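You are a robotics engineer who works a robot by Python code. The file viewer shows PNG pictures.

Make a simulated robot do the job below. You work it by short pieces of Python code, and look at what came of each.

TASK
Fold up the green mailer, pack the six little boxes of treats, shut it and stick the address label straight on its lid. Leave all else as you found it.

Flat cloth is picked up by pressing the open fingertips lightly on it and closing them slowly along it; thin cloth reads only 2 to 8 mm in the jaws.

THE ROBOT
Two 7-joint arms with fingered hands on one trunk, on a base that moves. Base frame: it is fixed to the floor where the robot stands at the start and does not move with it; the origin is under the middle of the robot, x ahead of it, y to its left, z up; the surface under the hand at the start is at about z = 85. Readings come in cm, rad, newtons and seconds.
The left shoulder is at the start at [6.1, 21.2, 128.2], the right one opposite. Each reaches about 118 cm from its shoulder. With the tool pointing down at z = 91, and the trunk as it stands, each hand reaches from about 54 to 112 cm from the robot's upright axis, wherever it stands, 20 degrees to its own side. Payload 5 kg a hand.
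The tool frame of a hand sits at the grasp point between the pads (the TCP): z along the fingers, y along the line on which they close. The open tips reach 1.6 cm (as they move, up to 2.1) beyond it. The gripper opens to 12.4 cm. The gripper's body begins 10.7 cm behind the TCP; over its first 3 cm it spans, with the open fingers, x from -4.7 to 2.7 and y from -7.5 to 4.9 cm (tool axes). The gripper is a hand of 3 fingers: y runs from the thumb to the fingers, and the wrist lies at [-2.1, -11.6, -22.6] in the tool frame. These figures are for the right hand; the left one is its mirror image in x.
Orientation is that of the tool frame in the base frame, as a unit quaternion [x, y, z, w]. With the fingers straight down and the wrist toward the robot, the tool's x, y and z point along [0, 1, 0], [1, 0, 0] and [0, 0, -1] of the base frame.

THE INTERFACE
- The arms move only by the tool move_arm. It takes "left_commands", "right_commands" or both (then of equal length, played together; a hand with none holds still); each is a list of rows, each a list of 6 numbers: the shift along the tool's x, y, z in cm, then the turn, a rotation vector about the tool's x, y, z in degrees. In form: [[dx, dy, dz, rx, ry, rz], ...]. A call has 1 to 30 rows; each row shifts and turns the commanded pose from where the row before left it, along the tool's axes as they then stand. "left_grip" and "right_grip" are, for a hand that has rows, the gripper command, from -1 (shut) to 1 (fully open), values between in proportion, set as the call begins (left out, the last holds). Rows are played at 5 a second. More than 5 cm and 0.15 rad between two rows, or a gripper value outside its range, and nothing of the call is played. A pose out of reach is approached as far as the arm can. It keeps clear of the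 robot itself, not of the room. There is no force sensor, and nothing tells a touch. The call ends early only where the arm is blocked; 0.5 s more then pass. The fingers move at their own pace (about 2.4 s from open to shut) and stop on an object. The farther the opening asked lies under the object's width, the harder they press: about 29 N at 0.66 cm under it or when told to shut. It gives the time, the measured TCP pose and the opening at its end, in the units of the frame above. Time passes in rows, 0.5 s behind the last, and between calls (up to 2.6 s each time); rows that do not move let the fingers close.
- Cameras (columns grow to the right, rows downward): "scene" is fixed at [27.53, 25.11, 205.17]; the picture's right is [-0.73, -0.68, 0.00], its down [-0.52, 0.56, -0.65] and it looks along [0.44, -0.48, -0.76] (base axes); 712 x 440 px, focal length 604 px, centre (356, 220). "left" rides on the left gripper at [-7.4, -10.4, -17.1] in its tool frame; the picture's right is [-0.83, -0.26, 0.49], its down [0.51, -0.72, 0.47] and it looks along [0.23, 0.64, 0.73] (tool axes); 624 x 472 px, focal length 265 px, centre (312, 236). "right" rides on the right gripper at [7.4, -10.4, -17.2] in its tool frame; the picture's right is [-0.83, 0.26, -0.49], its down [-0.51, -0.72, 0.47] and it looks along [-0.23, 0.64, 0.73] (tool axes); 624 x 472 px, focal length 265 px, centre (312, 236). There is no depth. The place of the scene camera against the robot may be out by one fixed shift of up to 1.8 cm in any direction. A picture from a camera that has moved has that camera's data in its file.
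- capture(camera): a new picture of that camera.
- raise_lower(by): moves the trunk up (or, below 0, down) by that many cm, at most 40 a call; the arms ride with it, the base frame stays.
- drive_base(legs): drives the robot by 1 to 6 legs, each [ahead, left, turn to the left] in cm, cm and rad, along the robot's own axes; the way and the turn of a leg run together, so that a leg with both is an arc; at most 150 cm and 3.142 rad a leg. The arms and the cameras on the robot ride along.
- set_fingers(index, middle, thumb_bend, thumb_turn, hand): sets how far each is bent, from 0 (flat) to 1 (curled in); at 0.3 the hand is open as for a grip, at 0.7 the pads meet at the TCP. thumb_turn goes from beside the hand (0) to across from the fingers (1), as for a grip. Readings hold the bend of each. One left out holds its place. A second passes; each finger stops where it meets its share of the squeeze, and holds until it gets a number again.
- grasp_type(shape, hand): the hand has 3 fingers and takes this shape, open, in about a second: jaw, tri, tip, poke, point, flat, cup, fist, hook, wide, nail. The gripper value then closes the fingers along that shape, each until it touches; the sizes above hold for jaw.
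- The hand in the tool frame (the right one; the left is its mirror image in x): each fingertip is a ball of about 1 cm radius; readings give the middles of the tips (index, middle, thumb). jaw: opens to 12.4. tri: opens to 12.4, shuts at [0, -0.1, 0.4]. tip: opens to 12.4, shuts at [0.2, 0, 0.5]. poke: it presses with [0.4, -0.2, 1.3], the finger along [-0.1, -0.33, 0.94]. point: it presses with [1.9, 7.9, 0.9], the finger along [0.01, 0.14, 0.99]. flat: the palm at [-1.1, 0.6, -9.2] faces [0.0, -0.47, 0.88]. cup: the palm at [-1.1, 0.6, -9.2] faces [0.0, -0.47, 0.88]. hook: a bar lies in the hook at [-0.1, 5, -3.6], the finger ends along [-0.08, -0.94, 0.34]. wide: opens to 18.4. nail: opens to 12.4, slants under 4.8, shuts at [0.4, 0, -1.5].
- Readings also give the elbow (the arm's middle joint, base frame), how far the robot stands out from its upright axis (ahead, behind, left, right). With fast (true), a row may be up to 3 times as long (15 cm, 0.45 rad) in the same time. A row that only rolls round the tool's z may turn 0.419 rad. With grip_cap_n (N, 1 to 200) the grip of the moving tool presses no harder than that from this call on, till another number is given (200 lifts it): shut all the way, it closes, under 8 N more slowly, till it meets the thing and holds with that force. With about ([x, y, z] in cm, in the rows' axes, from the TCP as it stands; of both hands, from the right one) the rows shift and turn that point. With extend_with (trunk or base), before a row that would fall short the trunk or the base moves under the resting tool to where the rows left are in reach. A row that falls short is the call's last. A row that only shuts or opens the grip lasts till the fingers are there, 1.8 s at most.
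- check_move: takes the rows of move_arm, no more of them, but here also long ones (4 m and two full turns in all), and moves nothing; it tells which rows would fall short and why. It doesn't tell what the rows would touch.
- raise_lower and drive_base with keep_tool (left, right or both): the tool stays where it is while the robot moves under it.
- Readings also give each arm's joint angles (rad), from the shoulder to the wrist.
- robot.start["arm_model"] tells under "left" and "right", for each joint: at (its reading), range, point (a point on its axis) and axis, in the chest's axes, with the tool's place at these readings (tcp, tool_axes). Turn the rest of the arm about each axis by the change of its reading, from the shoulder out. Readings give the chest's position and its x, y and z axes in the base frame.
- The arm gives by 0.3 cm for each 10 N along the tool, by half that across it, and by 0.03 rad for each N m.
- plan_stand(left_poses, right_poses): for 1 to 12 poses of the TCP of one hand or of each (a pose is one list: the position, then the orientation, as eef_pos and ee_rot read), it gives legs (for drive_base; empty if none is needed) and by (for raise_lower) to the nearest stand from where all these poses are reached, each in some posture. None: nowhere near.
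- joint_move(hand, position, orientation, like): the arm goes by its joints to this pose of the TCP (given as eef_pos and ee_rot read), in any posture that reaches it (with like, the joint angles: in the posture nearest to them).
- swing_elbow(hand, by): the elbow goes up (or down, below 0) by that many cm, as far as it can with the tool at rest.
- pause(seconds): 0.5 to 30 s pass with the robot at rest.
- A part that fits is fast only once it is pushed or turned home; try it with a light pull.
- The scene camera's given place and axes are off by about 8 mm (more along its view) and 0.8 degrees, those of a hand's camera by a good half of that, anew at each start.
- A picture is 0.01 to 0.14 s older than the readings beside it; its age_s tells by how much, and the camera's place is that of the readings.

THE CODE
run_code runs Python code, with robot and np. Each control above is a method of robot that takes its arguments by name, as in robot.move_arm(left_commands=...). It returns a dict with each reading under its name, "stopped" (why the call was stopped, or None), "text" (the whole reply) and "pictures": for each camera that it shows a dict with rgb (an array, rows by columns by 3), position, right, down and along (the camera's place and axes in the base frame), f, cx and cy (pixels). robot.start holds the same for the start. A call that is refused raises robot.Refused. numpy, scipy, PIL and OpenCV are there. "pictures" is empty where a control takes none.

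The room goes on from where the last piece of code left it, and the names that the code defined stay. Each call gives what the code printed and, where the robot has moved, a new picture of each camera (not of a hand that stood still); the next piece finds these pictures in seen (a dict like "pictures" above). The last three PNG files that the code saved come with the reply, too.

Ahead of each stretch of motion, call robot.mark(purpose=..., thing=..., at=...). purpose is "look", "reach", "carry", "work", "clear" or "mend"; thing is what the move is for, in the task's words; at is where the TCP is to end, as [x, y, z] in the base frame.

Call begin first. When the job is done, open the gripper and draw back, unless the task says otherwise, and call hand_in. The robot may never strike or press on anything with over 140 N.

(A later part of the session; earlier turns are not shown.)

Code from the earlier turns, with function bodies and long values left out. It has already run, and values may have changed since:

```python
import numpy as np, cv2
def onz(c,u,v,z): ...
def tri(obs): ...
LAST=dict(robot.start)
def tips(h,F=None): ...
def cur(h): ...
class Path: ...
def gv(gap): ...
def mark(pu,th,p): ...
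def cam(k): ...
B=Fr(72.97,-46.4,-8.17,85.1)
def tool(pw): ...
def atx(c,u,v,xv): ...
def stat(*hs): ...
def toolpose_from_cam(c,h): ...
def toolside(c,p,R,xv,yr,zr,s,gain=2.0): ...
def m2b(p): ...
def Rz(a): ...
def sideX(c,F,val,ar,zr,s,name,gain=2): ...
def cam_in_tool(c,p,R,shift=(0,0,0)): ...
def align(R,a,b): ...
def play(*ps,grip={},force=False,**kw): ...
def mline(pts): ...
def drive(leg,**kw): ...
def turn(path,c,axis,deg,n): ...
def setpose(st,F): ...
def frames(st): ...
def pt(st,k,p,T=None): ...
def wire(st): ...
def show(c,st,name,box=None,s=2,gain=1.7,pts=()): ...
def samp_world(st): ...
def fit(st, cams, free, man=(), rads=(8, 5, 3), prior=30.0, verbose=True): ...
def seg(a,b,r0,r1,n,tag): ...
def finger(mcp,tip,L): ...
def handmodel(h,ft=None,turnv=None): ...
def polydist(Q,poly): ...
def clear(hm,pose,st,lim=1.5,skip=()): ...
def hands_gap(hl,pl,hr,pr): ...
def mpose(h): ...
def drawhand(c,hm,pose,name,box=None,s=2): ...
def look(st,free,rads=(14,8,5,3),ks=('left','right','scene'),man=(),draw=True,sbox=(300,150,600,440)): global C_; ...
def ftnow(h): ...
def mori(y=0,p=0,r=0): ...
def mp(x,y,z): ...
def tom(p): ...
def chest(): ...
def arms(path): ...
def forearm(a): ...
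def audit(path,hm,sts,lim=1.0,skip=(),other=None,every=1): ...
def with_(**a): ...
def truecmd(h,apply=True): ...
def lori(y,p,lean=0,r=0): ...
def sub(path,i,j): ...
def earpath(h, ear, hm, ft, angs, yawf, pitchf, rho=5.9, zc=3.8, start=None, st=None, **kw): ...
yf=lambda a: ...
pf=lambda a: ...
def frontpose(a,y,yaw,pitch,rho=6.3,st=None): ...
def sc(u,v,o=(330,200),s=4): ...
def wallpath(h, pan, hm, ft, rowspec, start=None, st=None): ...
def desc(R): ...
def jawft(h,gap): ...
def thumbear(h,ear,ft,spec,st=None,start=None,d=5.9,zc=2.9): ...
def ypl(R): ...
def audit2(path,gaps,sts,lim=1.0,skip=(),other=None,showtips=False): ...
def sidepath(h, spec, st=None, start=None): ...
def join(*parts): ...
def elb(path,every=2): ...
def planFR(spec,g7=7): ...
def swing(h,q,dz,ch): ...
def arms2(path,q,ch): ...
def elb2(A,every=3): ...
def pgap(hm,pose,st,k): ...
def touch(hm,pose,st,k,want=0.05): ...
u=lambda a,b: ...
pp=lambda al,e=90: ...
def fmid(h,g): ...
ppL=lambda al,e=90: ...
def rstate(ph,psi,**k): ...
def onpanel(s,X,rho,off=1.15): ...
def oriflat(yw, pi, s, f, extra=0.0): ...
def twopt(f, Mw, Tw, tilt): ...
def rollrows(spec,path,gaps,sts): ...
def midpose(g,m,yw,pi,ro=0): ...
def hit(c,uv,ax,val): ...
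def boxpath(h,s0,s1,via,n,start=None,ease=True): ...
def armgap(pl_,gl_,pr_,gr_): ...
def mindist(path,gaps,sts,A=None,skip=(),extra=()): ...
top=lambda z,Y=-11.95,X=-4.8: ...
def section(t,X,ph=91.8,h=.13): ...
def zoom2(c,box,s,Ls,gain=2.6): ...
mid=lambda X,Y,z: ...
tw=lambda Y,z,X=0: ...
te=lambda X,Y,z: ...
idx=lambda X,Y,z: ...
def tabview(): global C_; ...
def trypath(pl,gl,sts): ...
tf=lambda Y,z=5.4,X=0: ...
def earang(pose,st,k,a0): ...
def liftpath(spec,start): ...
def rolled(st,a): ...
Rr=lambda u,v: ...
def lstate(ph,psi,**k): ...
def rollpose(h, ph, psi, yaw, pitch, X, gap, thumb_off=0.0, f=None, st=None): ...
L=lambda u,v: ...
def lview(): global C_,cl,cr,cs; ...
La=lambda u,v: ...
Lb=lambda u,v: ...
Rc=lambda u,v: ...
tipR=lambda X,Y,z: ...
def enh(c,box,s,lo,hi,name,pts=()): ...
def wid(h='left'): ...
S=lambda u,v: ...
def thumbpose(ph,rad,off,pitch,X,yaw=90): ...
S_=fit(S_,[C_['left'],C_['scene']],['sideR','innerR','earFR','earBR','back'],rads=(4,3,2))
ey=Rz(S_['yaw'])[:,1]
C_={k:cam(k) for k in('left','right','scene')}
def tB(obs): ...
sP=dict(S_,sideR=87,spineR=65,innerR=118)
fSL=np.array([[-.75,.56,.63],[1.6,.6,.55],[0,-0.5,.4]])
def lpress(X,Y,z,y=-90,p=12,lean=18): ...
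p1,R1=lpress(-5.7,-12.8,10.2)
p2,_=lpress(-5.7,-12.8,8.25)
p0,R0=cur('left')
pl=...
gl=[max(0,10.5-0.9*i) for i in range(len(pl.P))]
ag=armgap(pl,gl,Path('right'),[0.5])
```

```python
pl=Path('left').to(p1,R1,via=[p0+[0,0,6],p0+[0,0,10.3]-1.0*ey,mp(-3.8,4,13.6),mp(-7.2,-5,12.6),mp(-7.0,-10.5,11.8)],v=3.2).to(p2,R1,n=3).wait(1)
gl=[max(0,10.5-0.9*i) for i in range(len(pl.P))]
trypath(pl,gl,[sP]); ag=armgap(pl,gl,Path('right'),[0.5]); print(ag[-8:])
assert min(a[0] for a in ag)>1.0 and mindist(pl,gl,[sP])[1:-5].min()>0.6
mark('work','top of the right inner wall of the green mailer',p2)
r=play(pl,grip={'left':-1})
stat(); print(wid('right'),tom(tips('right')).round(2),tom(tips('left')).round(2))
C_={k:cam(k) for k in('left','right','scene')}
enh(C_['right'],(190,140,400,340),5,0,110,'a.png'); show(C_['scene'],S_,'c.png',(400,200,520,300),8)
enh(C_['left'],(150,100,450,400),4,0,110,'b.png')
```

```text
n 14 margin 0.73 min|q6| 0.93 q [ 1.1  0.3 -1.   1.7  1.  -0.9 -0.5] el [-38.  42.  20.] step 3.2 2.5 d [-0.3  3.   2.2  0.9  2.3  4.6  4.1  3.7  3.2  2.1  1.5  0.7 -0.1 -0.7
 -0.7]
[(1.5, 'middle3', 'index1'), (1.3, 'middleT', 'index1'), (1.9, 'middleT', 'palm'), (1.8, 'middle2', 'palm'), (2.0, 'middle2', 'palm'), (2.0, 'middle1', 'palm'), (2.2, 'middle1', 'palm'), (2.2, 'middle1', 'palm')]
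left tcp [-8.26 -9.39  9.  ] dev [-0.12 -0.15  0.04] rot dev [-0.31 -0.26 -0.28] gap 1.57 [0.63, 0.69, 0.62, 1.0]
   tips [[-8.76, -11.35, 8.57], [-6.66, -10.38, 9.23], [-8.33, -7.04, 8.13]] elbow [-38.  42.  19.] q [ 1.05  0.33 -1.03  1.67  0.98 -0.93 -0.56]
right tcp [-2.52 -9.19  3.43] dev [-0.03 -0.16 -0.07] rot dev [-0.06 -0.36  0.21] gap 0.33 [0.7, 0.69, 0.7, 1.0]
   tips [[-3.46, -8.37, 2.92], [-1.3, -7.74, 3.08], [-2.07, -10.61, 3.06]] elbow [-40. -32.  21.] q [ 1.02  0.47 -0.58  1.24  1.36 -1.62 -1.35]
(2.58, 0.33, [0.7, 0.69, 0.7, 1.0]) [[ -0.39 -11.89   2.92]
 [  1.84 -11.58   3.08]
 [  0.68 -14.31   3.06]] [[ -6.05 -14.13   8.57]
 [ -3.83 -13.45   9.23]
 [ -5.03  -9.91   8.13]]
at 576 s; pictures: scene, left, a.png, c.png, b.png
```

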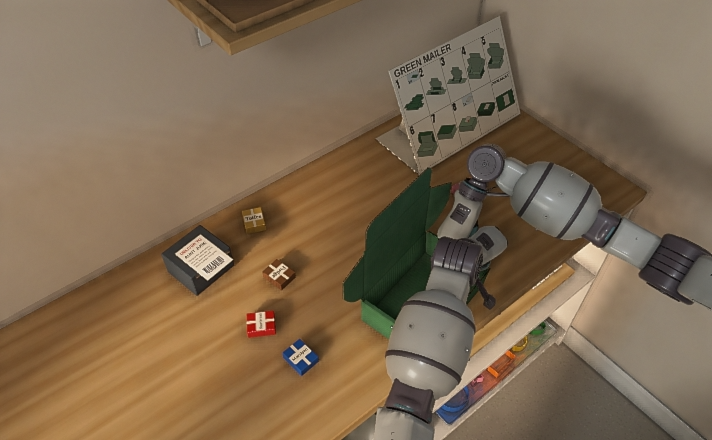

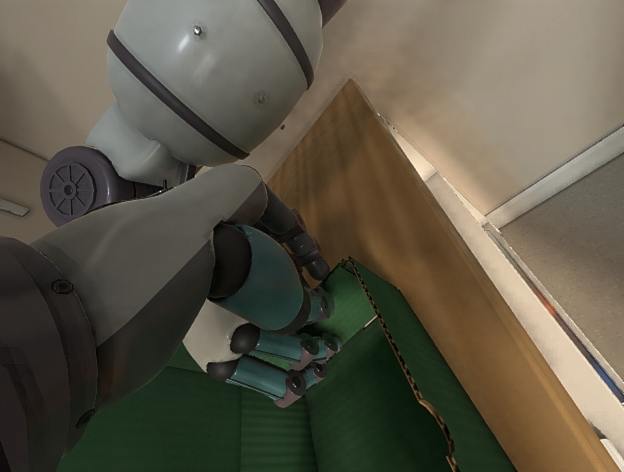

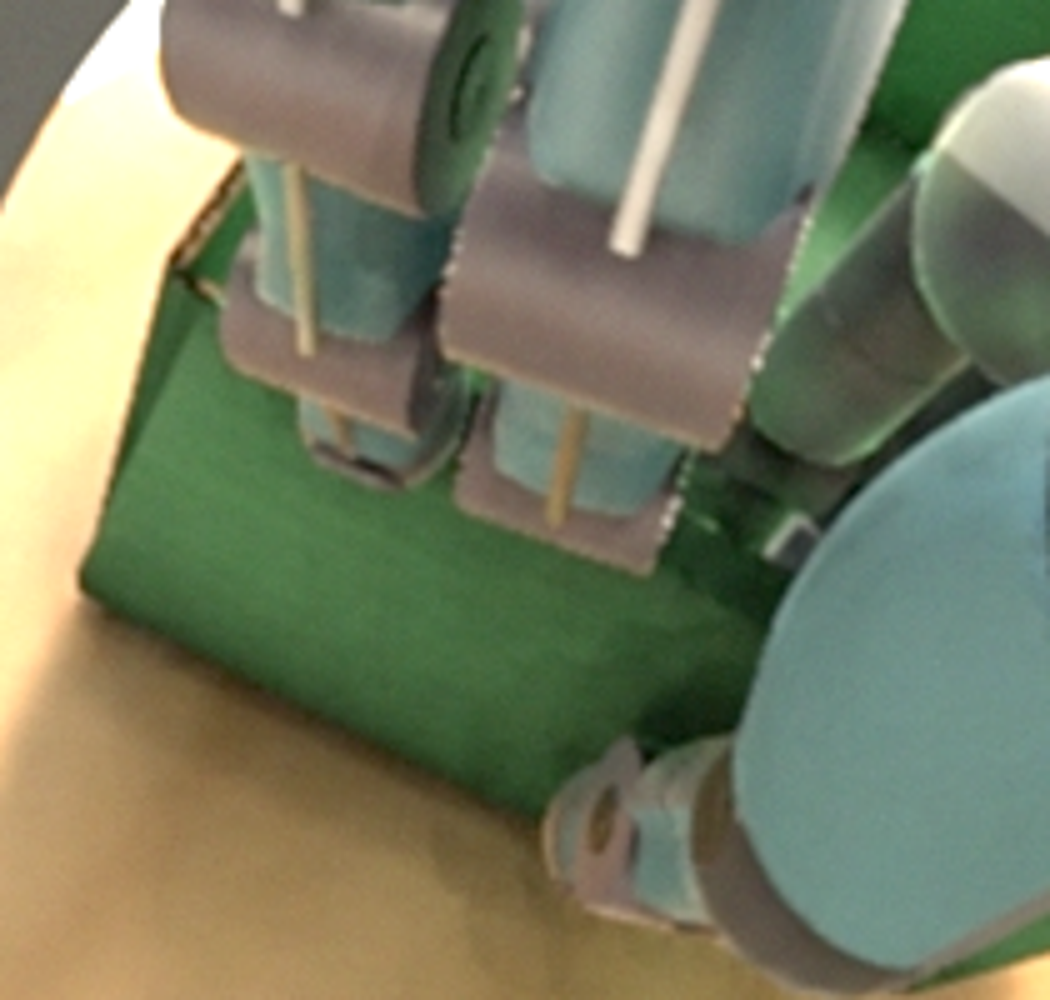

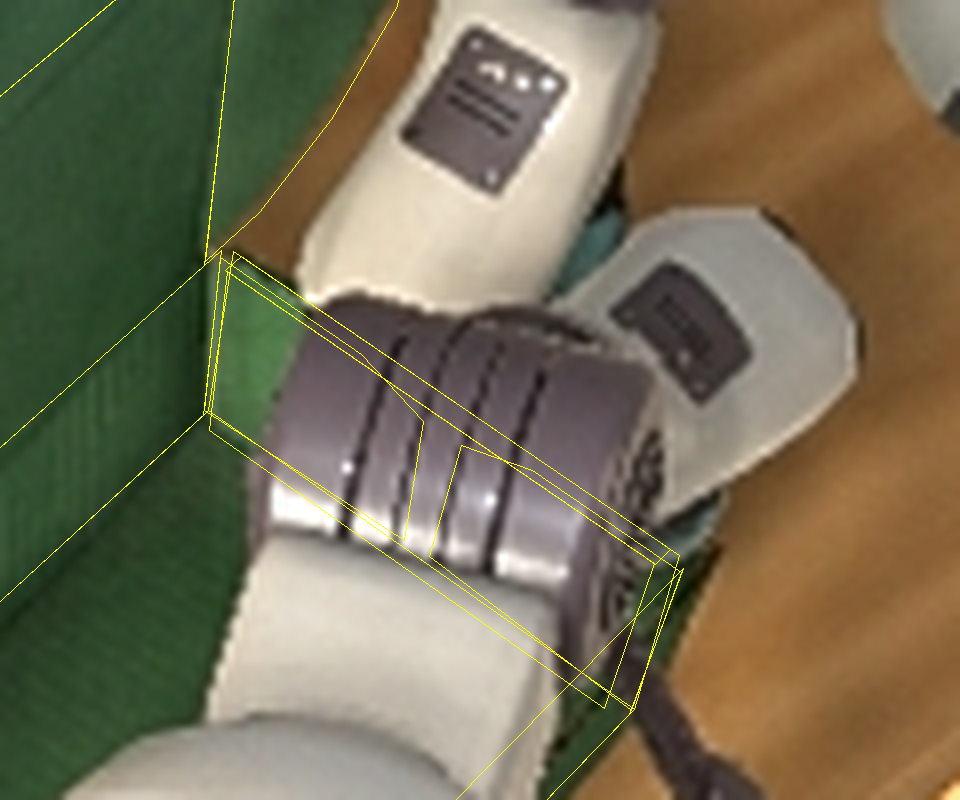

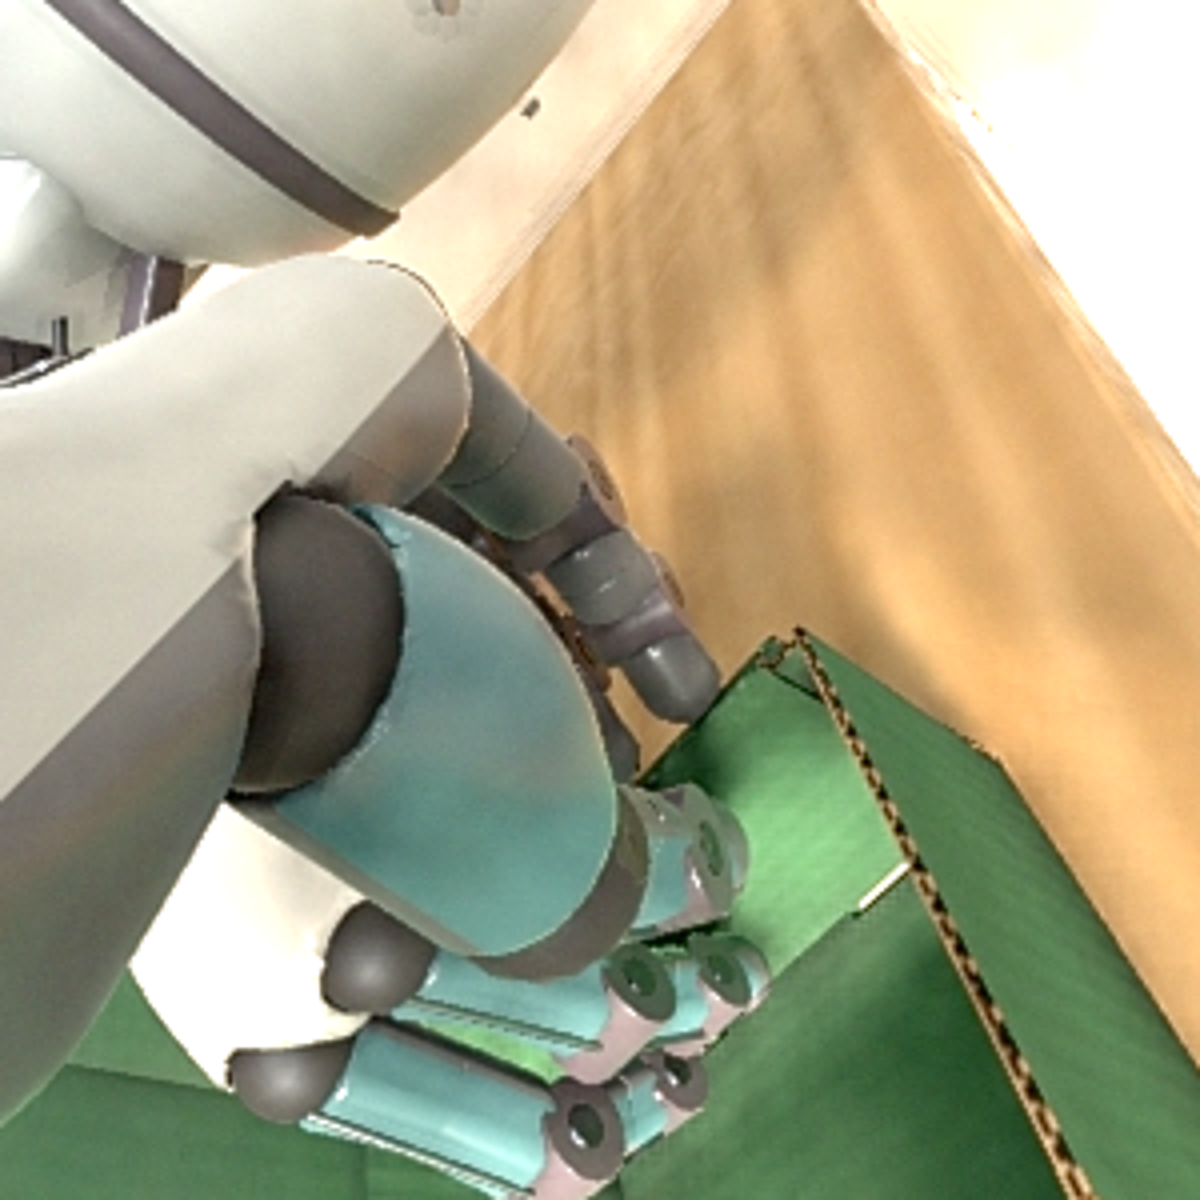

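```python
mark('mend','top of the right inner wall of the green mailer',p1)
r=play(Path('left').to(p1+[0,0,0.2],R1,n=2).wait(3),grip={'left':-0.995})
stat(); print(wid('right'),tom(tips('right')).round(2),tom(tips('left')).round(2),LAST['left_fingertips'])
S_.update(sideR=87,spineR=65,innerR=118)
S_=look(S_,['x','y','yaw','front','lid','flapR','sideR'],sbox=(330,150,560,370)); Rm=Rz(S_['yaw']); ex,ey=Rm[:,0],Rm[:,1]
print(tom(tips('right')).round(2),tom(tips('left')).round(2))
```

```text
left tcp [-8.25 -9.11 11.17] dev [-0.11  0.13  0.06] rot dev [ 0.15 -0.21 -0.32] gap 0.01 [0.71, 0.71, 0.7, 1.0]
   tips [[-9.37, -9.94, 10.47], [-6.68, -9.34, 11.36], [-8.2, -9.06, 10.93]] elbow [-38.  43.  20.] q [ 1.08  0.33 -1.02  1.7   0.99 -0.97 -0.54]
right tcp [-2.47 -9.19  3.42] dev [ 0.02 -0.16 -0.08] rot dev [-0.08 -0.24  0.21] gap 0.58 [0.7, 0.7, 0.69, 1.0]
   tips [[-3.46, -8.36, 3.06], [-1.09, -7.75, 3.21], [-2.13, -10.66, 3.04]] elbow [-40. -32.  21.] q [ 1.02  0.47 -0.58  1.24  1.36 -1.62 -1.35]
(2.6, 0.58, [0.7, 0.7, 0.69, 1.0]) [[ -0.39 -11.89   3.06]
 [  2.05 -11.61   3.21]
 [  0.61 -14.35   3.04]] [[ -6.46 -12.64  10.47]
 [ -3.71 -12.42  11.36]
 [ -5.17 -11.93  10.93]] [[-1.38, 0.6, 0.41], [1.51, 0.36, 0.38], [-0.02, -0.1, 0.23]]
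214 pts, med res 0.41; x -5.29(0.0), y 2.61(0.0), yaw 12.30(0.1), front 83.79(0.2), lid 1.15(0.1), flapR 11.68(1.3), sideR 90.59(0.3)
[[ -0.55 -11.1    3.06]
 [  1.9  -11.01   3.21]
 [  0.26 -13.63   3.04]] [[ -6.66 -11.39  10.47]
 [ -3.9  -11.38  11.36]
 [ -5.33 -10.78  10.93]]
at 579 s; pictures: scene, left, a.png, b.png, c.png
```

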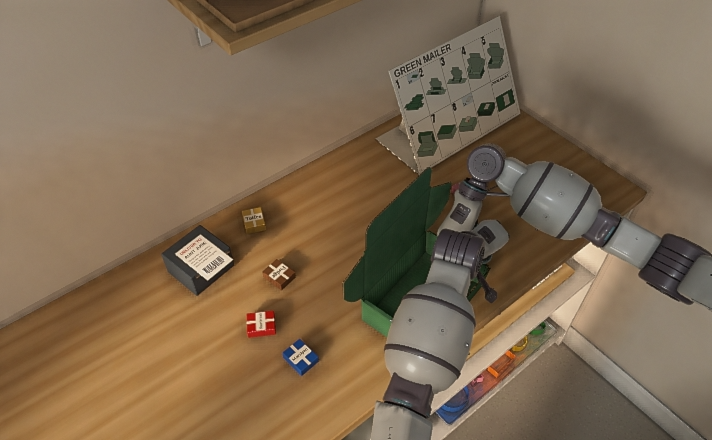

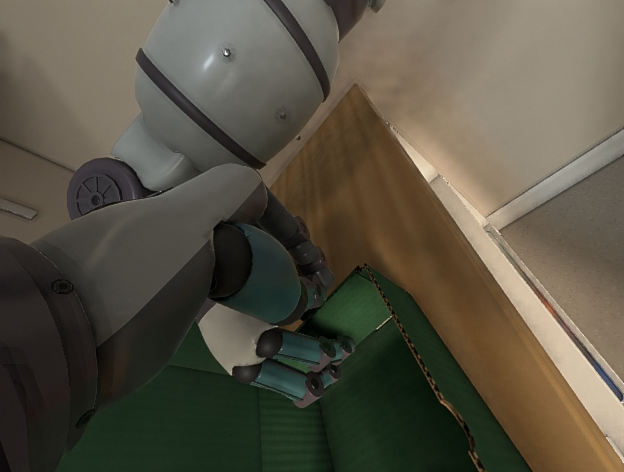

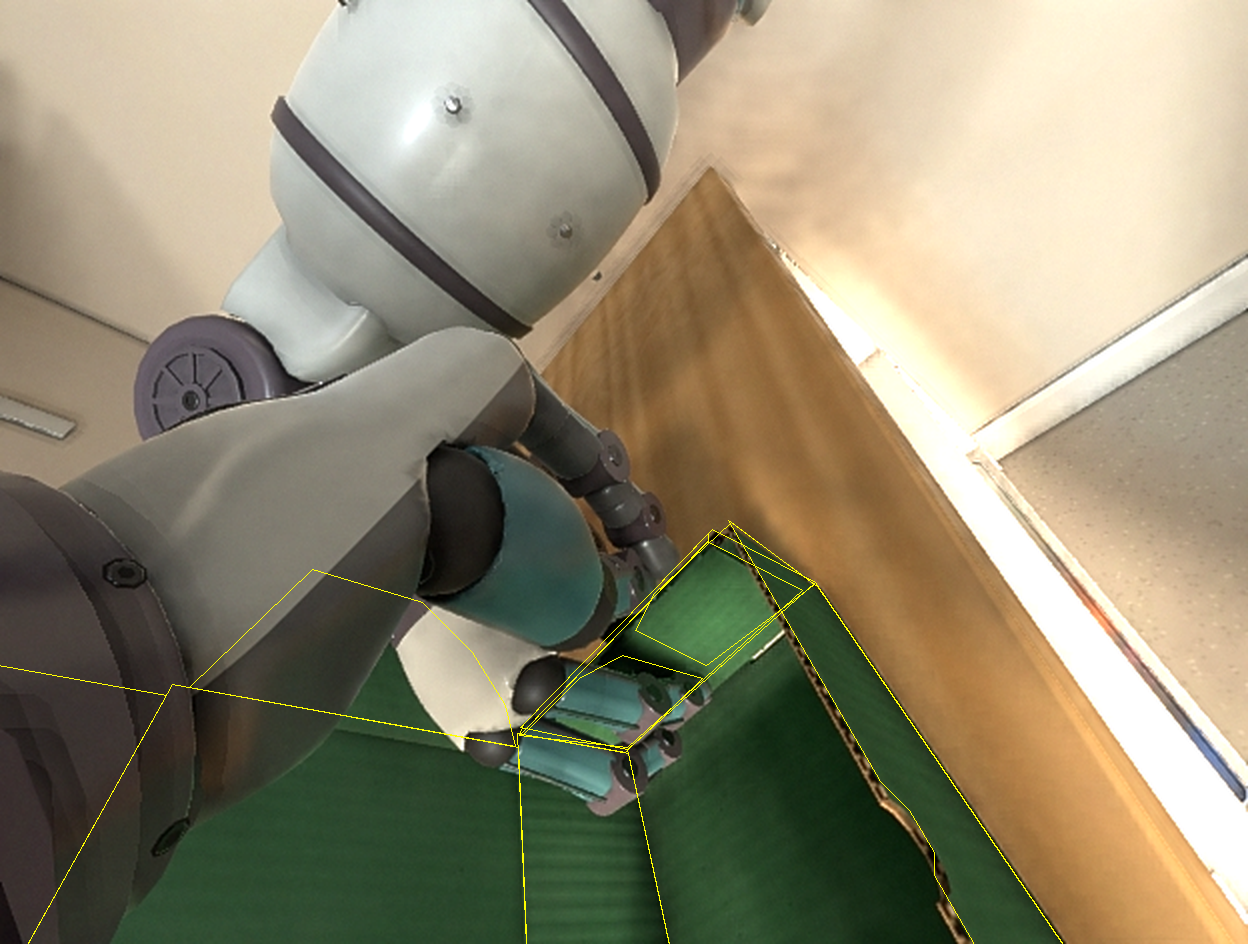

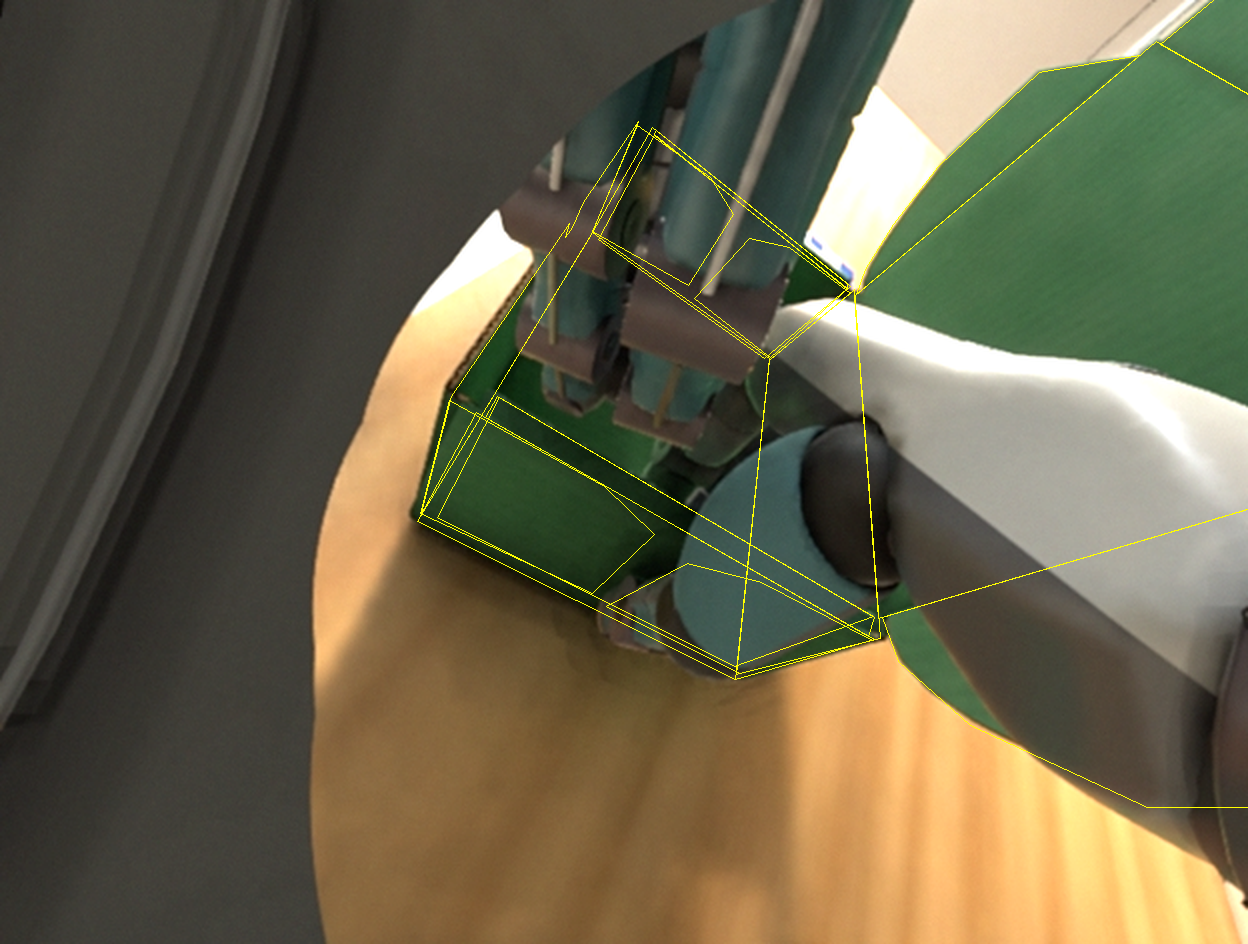

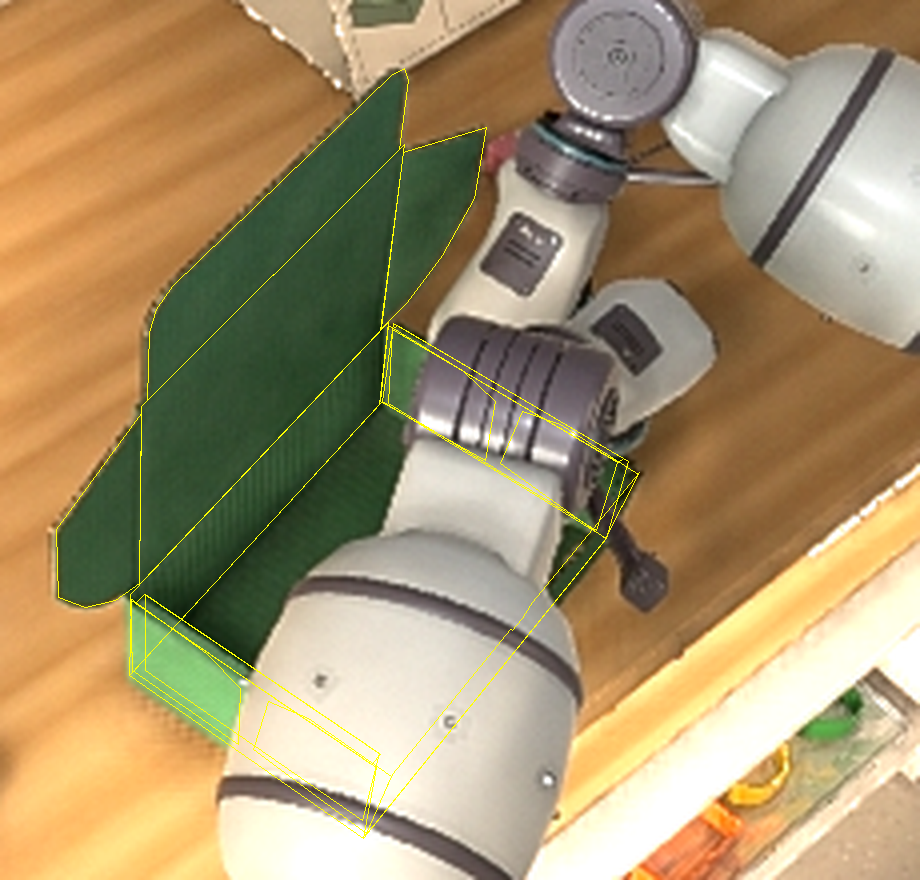

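```python
enh(C_['right'],(200,160,360,300),7,0,90,'a.png'); enh(C_['left'],(290,240,420,370),8,0,90,'b.png')
```

```text
at 579 s; pictures: a.png, b.png
```

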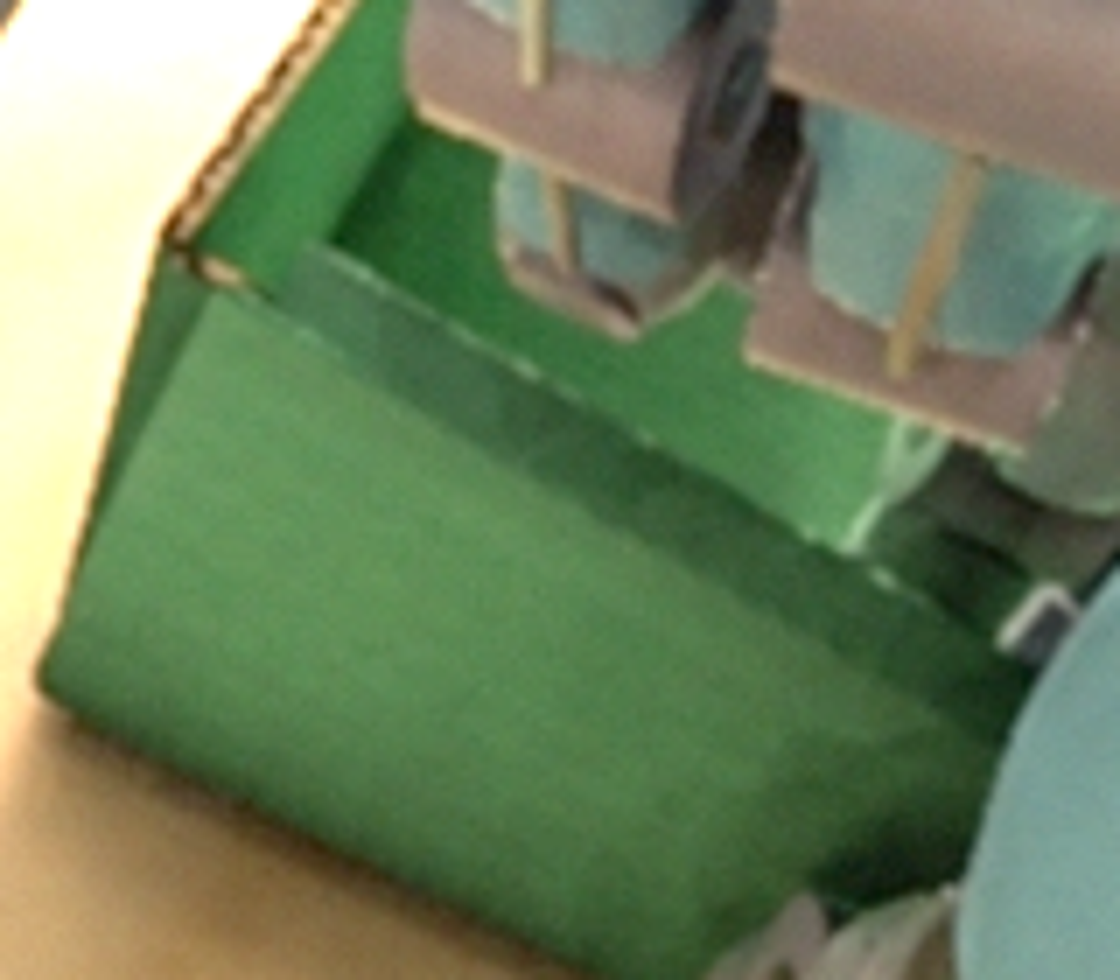

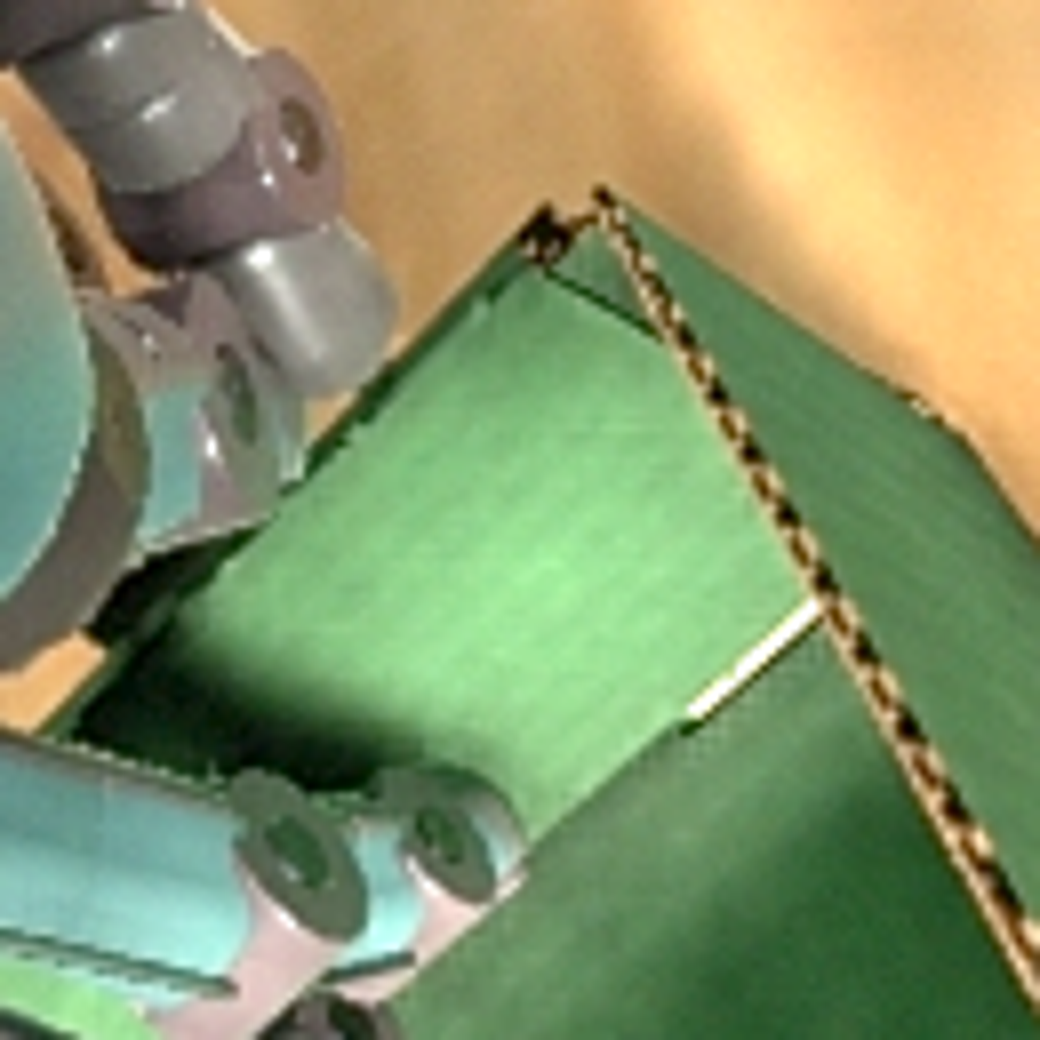

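```python
for nm,a,b in (('ridge',(245,195),(355,272.5)),('outer',(231.4,201.4),(358.1,265.6)),('frontcorner',(224,193.6),(365.4,263.7))):
    p,e=tri([(C_['right'],*a),(C_['left'],*b)]); print(nm,tom(B.l(p)).round(2),e)
# ridge line direction from right cam
for uv in ((245,195),(275.7,213.3),(326.5,242.5)):
    print(tom(B.l(onz(C_['right'],*uv,85.1+8.15))).round(2))
```

```text
ridge [ -7.98 -11.81   8.22] [array([2.9, 0.6]), array([ 1.3, -1.4])]
outer [ -8.43 -12.49   7.91] [array([3.4, 0.7]), array([ 1.4, -1.7])]
frontcorner [ -9.05 -12.15   7.76] [array([3. , 0.7]), array([ 1.2, -1.5])]
[ -8.15 -11.82   8.15]
[ -6.03 -11.84   8.15]
[ -2.2  -11.79   8.15]
at 579 s; pictures: none, as the robot has not moved
```

```python
fSL=np.array(LAST['left_fingertips'])
p1,R1=lpress(-6.0,-12.08,9.6); p2,_=lpress(-6.0,-12.08,8.2)
pl=Path('left').to(p1,R1,n=2).to(p2,R1,n=3).wait(1)
print(armgap(pl,[0],Path('right'),[0.5]))
mark('work','top of the right inner wall of the green mailer',p2)
r=play(pl)
stat(); print(wid('right'),tom(tips('right')).round(2),tom(tips('left')).round(2))
C_={k:cam(k) for k in('left','right','scene')}
enh(C_['right'],(200,160,360,300),7,0,90,'a.png'); enh(C_['left'],(290,240,420,370),8,0,90,'b.png')
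```

```text
[(1.6, 'middle2', 'palm'), (1.4, 'middle2', 'palm'), (1.2, 'middle1', 'palm'), (1.4, 'middle1', 'palm'), (1.5, 'middle1', 'palm'), (1.6, 'middle1', 'palm'), (1.6, 'middle1', 'palm')]
left tcp [-7.52 -9.57  9.25] dev [ 0.   -0.01  0.36] rot dev [-0.56 -0.33 -0.2 ] gap 0.01 [0.7, 0.71, 0.7, 1.0]
   tips [[-7.98, -10.68, 8.75], [-5.89, -9.8, 9.41], [-7.33, -9.51, 9.05]] elbow [-39.  41.  19.] q [ 1.04  0.31 -1.02  1.68  0.89 -0.94 -0.46]
right tcp [-2.33 -9.09  3.4 ] dev [ 0.16 -0.06 -0.1 ] rot dev [-0.08 -0.24  0.21] gap 0.54 [0.7, 0.7, 0.69, 1.0]
   tips [[-3.33, -8.26, 3.04], [-0.94, -7.71, 3.13], [-2.0, -10.56, 3.02]] elbow [-40. -32.  21.] q [ 1.02  0.47 -0.59  1.24  1.36 -1.62 -1.35]
(2.55, 0.54, [0.7, 0.7, 0.69, 1.0]) [[ -0.4  -11.03   3.04]
 [  2.05 -11.     3.13]
 [  0.41 -13.56   3.02]] [[ -5.46 -12.41   8.75]
 [ -3.23 -11.99   9.41]
 [ -4.58 -11.4    9.05]]
at 581 s; pictures: scene, left, a.png, b.png
```

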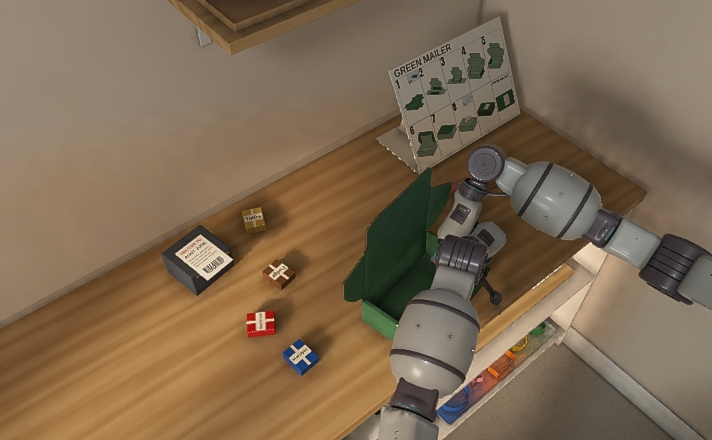

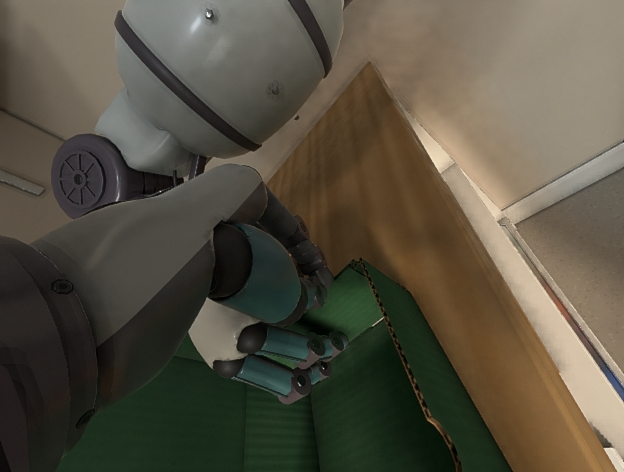

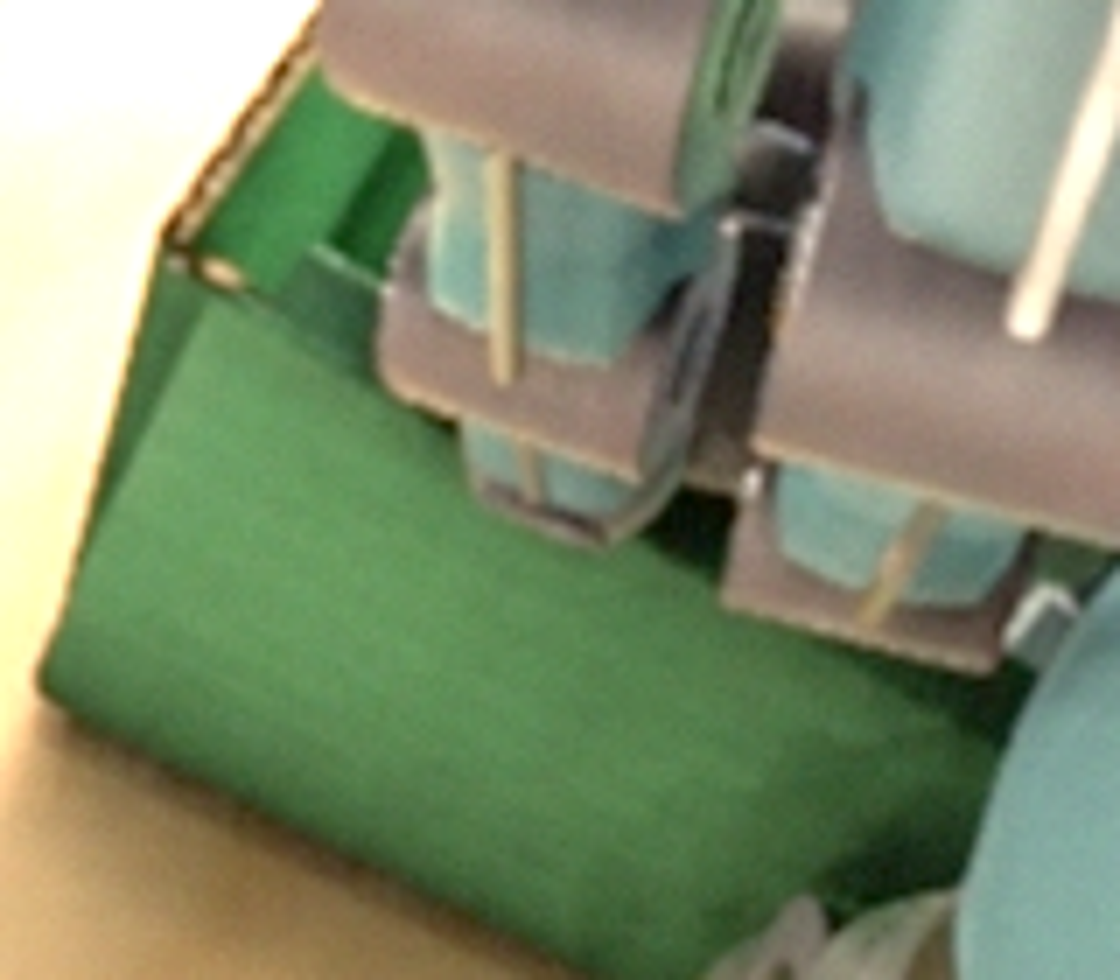

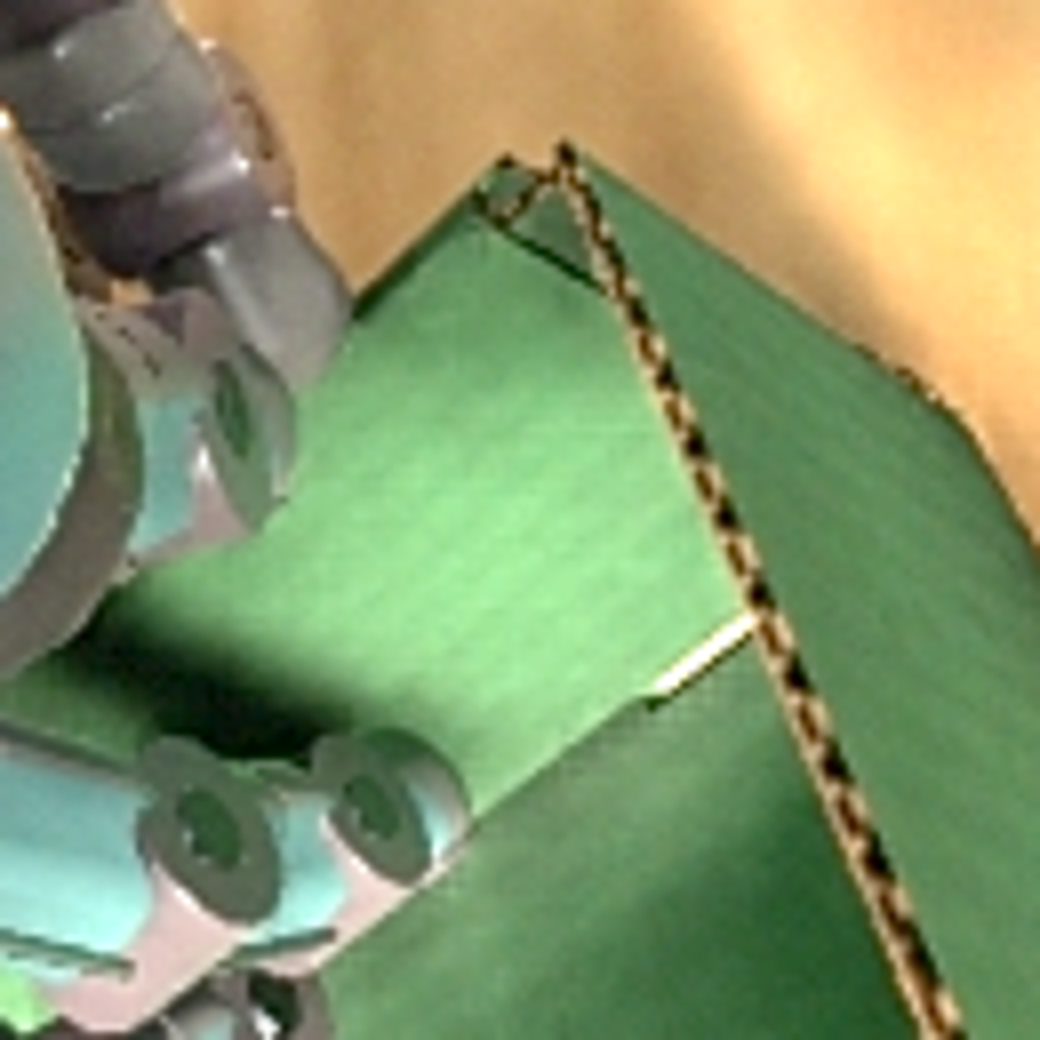

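```python
r=play(Path('left').by([0,0,-0.5],n=2))
stat('left')
r=play(Path('right').wait(3),grip={'right':gv(1.6)})
stat(); print(wid('right'),tom(tips('right')).round(2),tom(tips('left')).round(2))
C_={k:cam(k) for k in('left','right','scene')}
enh(C_['right'],(200,160,360,300),7,0,90,'a.png'); enh(C_['left'],(290,240,420,370),8,0,90,'b.png')
```

```text
left tcp [-7.49 -9.62  9.37] dev [ 0.03 -0.06  0.98] rot dev [-0.67 -0.45 -0.09] gap 0.01 [0.7, 0.71, 0.7, 1.0]
   tips [[-7.95, -10.74, 8.87], [-5.78, -9.68, 9.61], [-7.29, -9.4, 9.12]] elbow [-39.  41.  19.] q [ 1.04  0.31 -1.02  1.68  0.89 -0.93 -0.46]
left tcp [-7.51 -9.62  9.35] dev [ 0.01 -0.07  0.96] rot dev [-0.65 -0.46 -0.21] gap 0.01 [0.7, 0.71, 0.7, 1.0]
   tips [[-7.97, -10.74, 8.85], [-5.84, -9.8, 9.47], [-7.31, -9.4, 9.1]] elbow [-39.  41.  19.] q [ 1.04  0.31 -1.02  1.68  0.89 -0.93 -0.46]
right tcp [-2.4  -9.15  3.39] dev [ 0.09 -0.12 -0.11] rot dev [-0.06 -0.36  0.32] gap 1.77 [0.65, 0.65, 0.64, 1.0]
   tips [[-3.6, -7.66, 2.85], [-1.19, -7.15, 2.82], [-1.95, -11.01, 3.13]] elbow [-40. -32.  21.] q [ 1.02  0.47 -0.58  1.24  1.36 -1.62 -1.36]
(3.62, 1.77, [0.65, 0.65, 0.64, 1.0]) [[ -0.54 -10.39   2.85]
 [  1.93 -10.4    2.82]
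 [  0.36 -14.02   3.13]] [[ -5.46 -12.47   8.85]
 [ -3.18 -12.     9.47]
 [ -4.53 -11.3    9.1 ]]
at 584 s; pictures: scene, right, a.png, b.png
```

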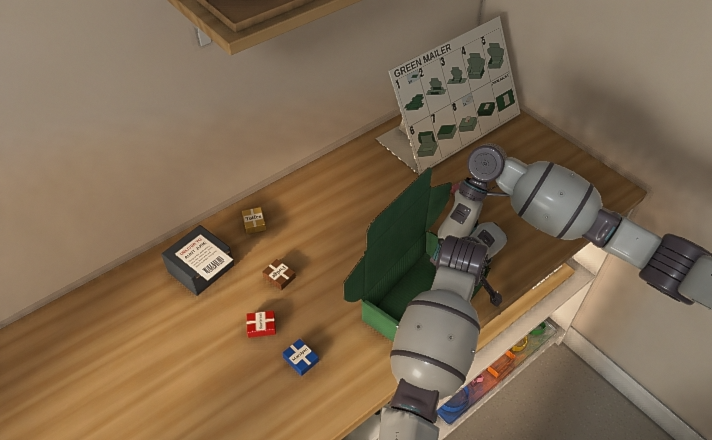

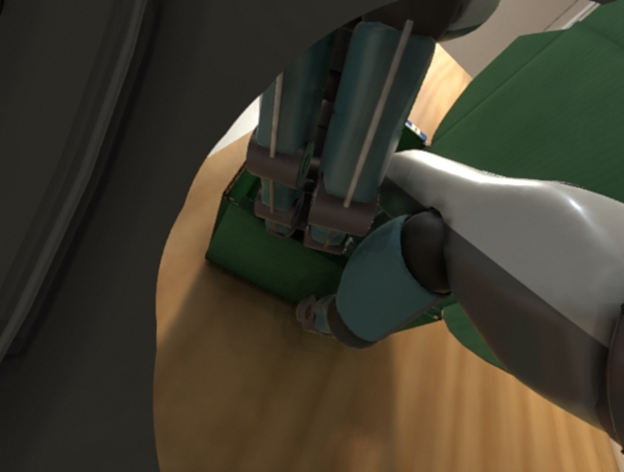

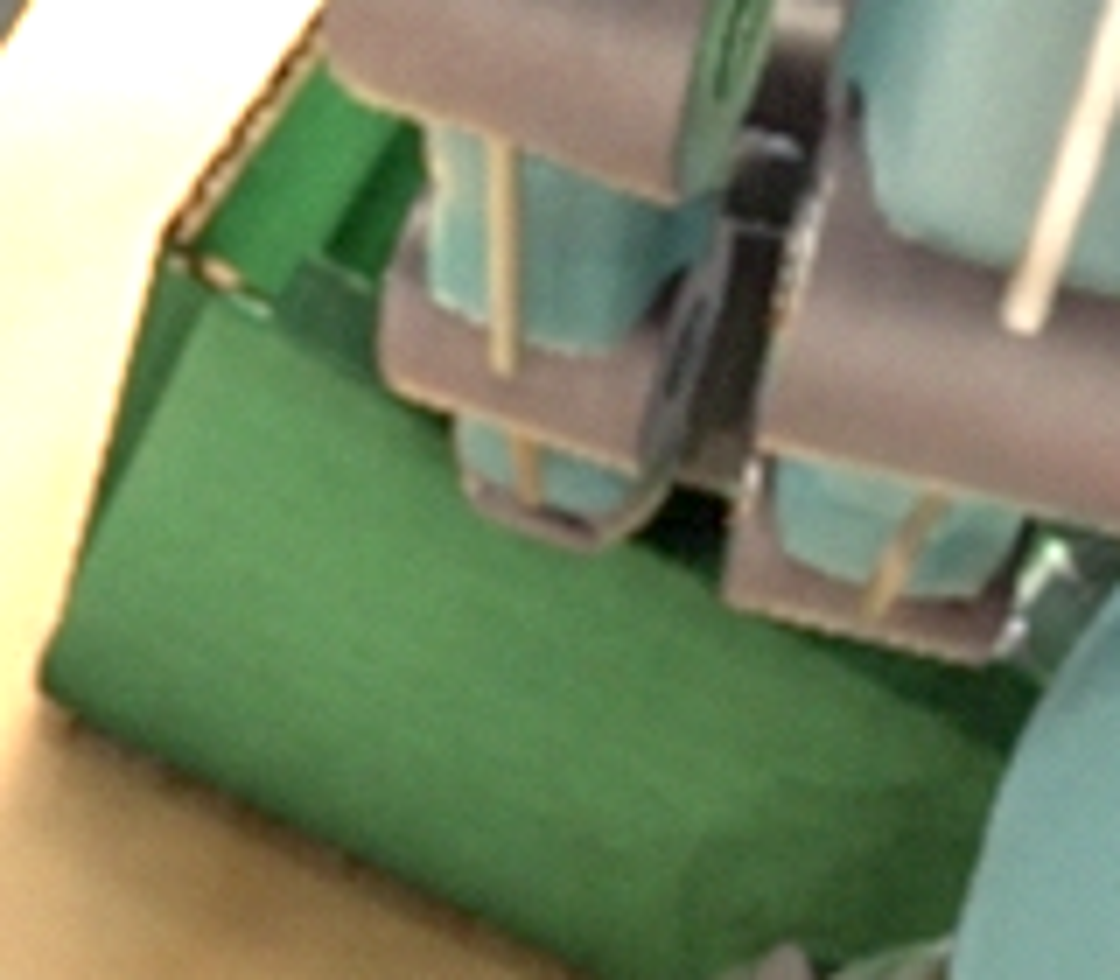

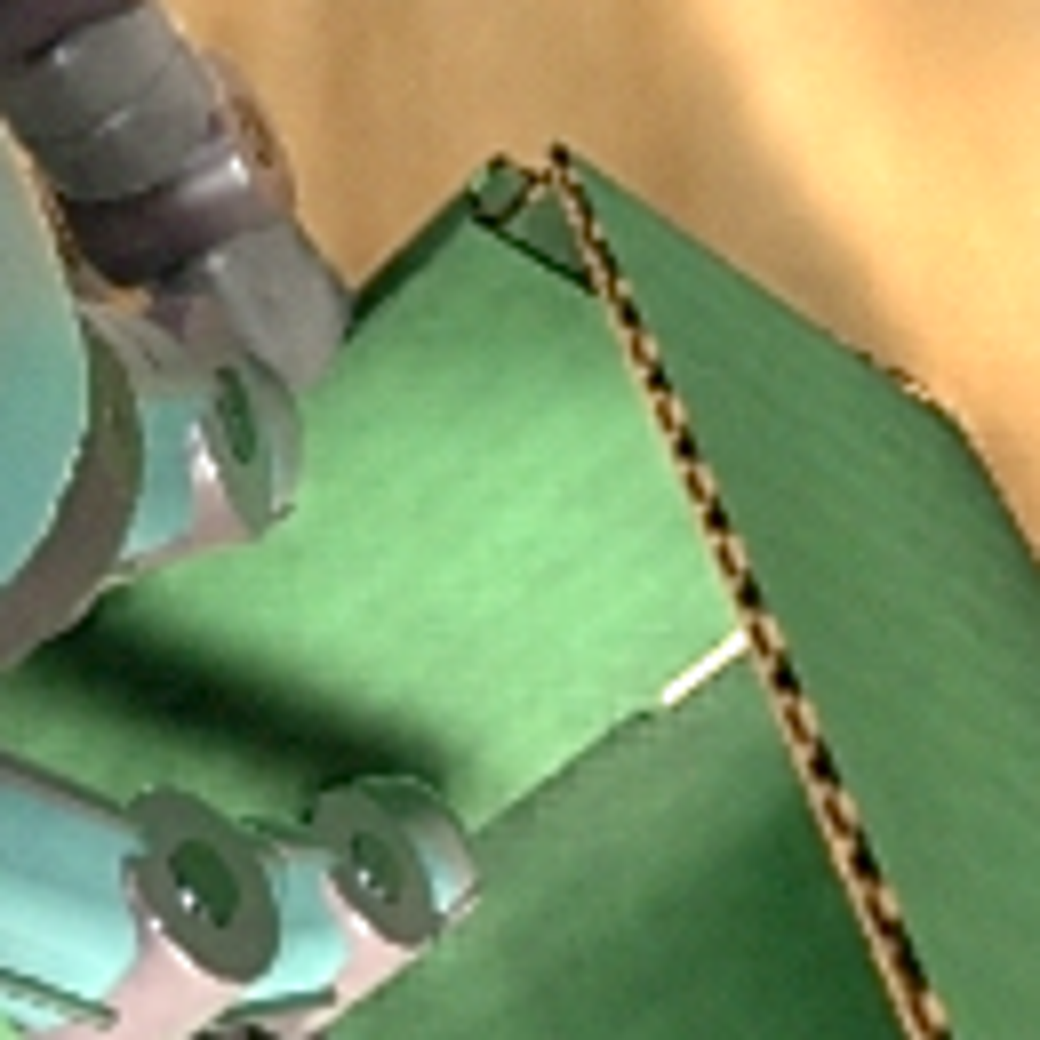

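```python
enh(C_['right'],(215,180,275,230),18,0,80,'a.png'); enh(C_['left'],(325,250,375,300),20,0,80,'b.png'); enh(C_['left'],(340,300,400,350),18,0,160,'c.png')
```

```text
at 584 s; pictures: a.png, b.png, c.png
```

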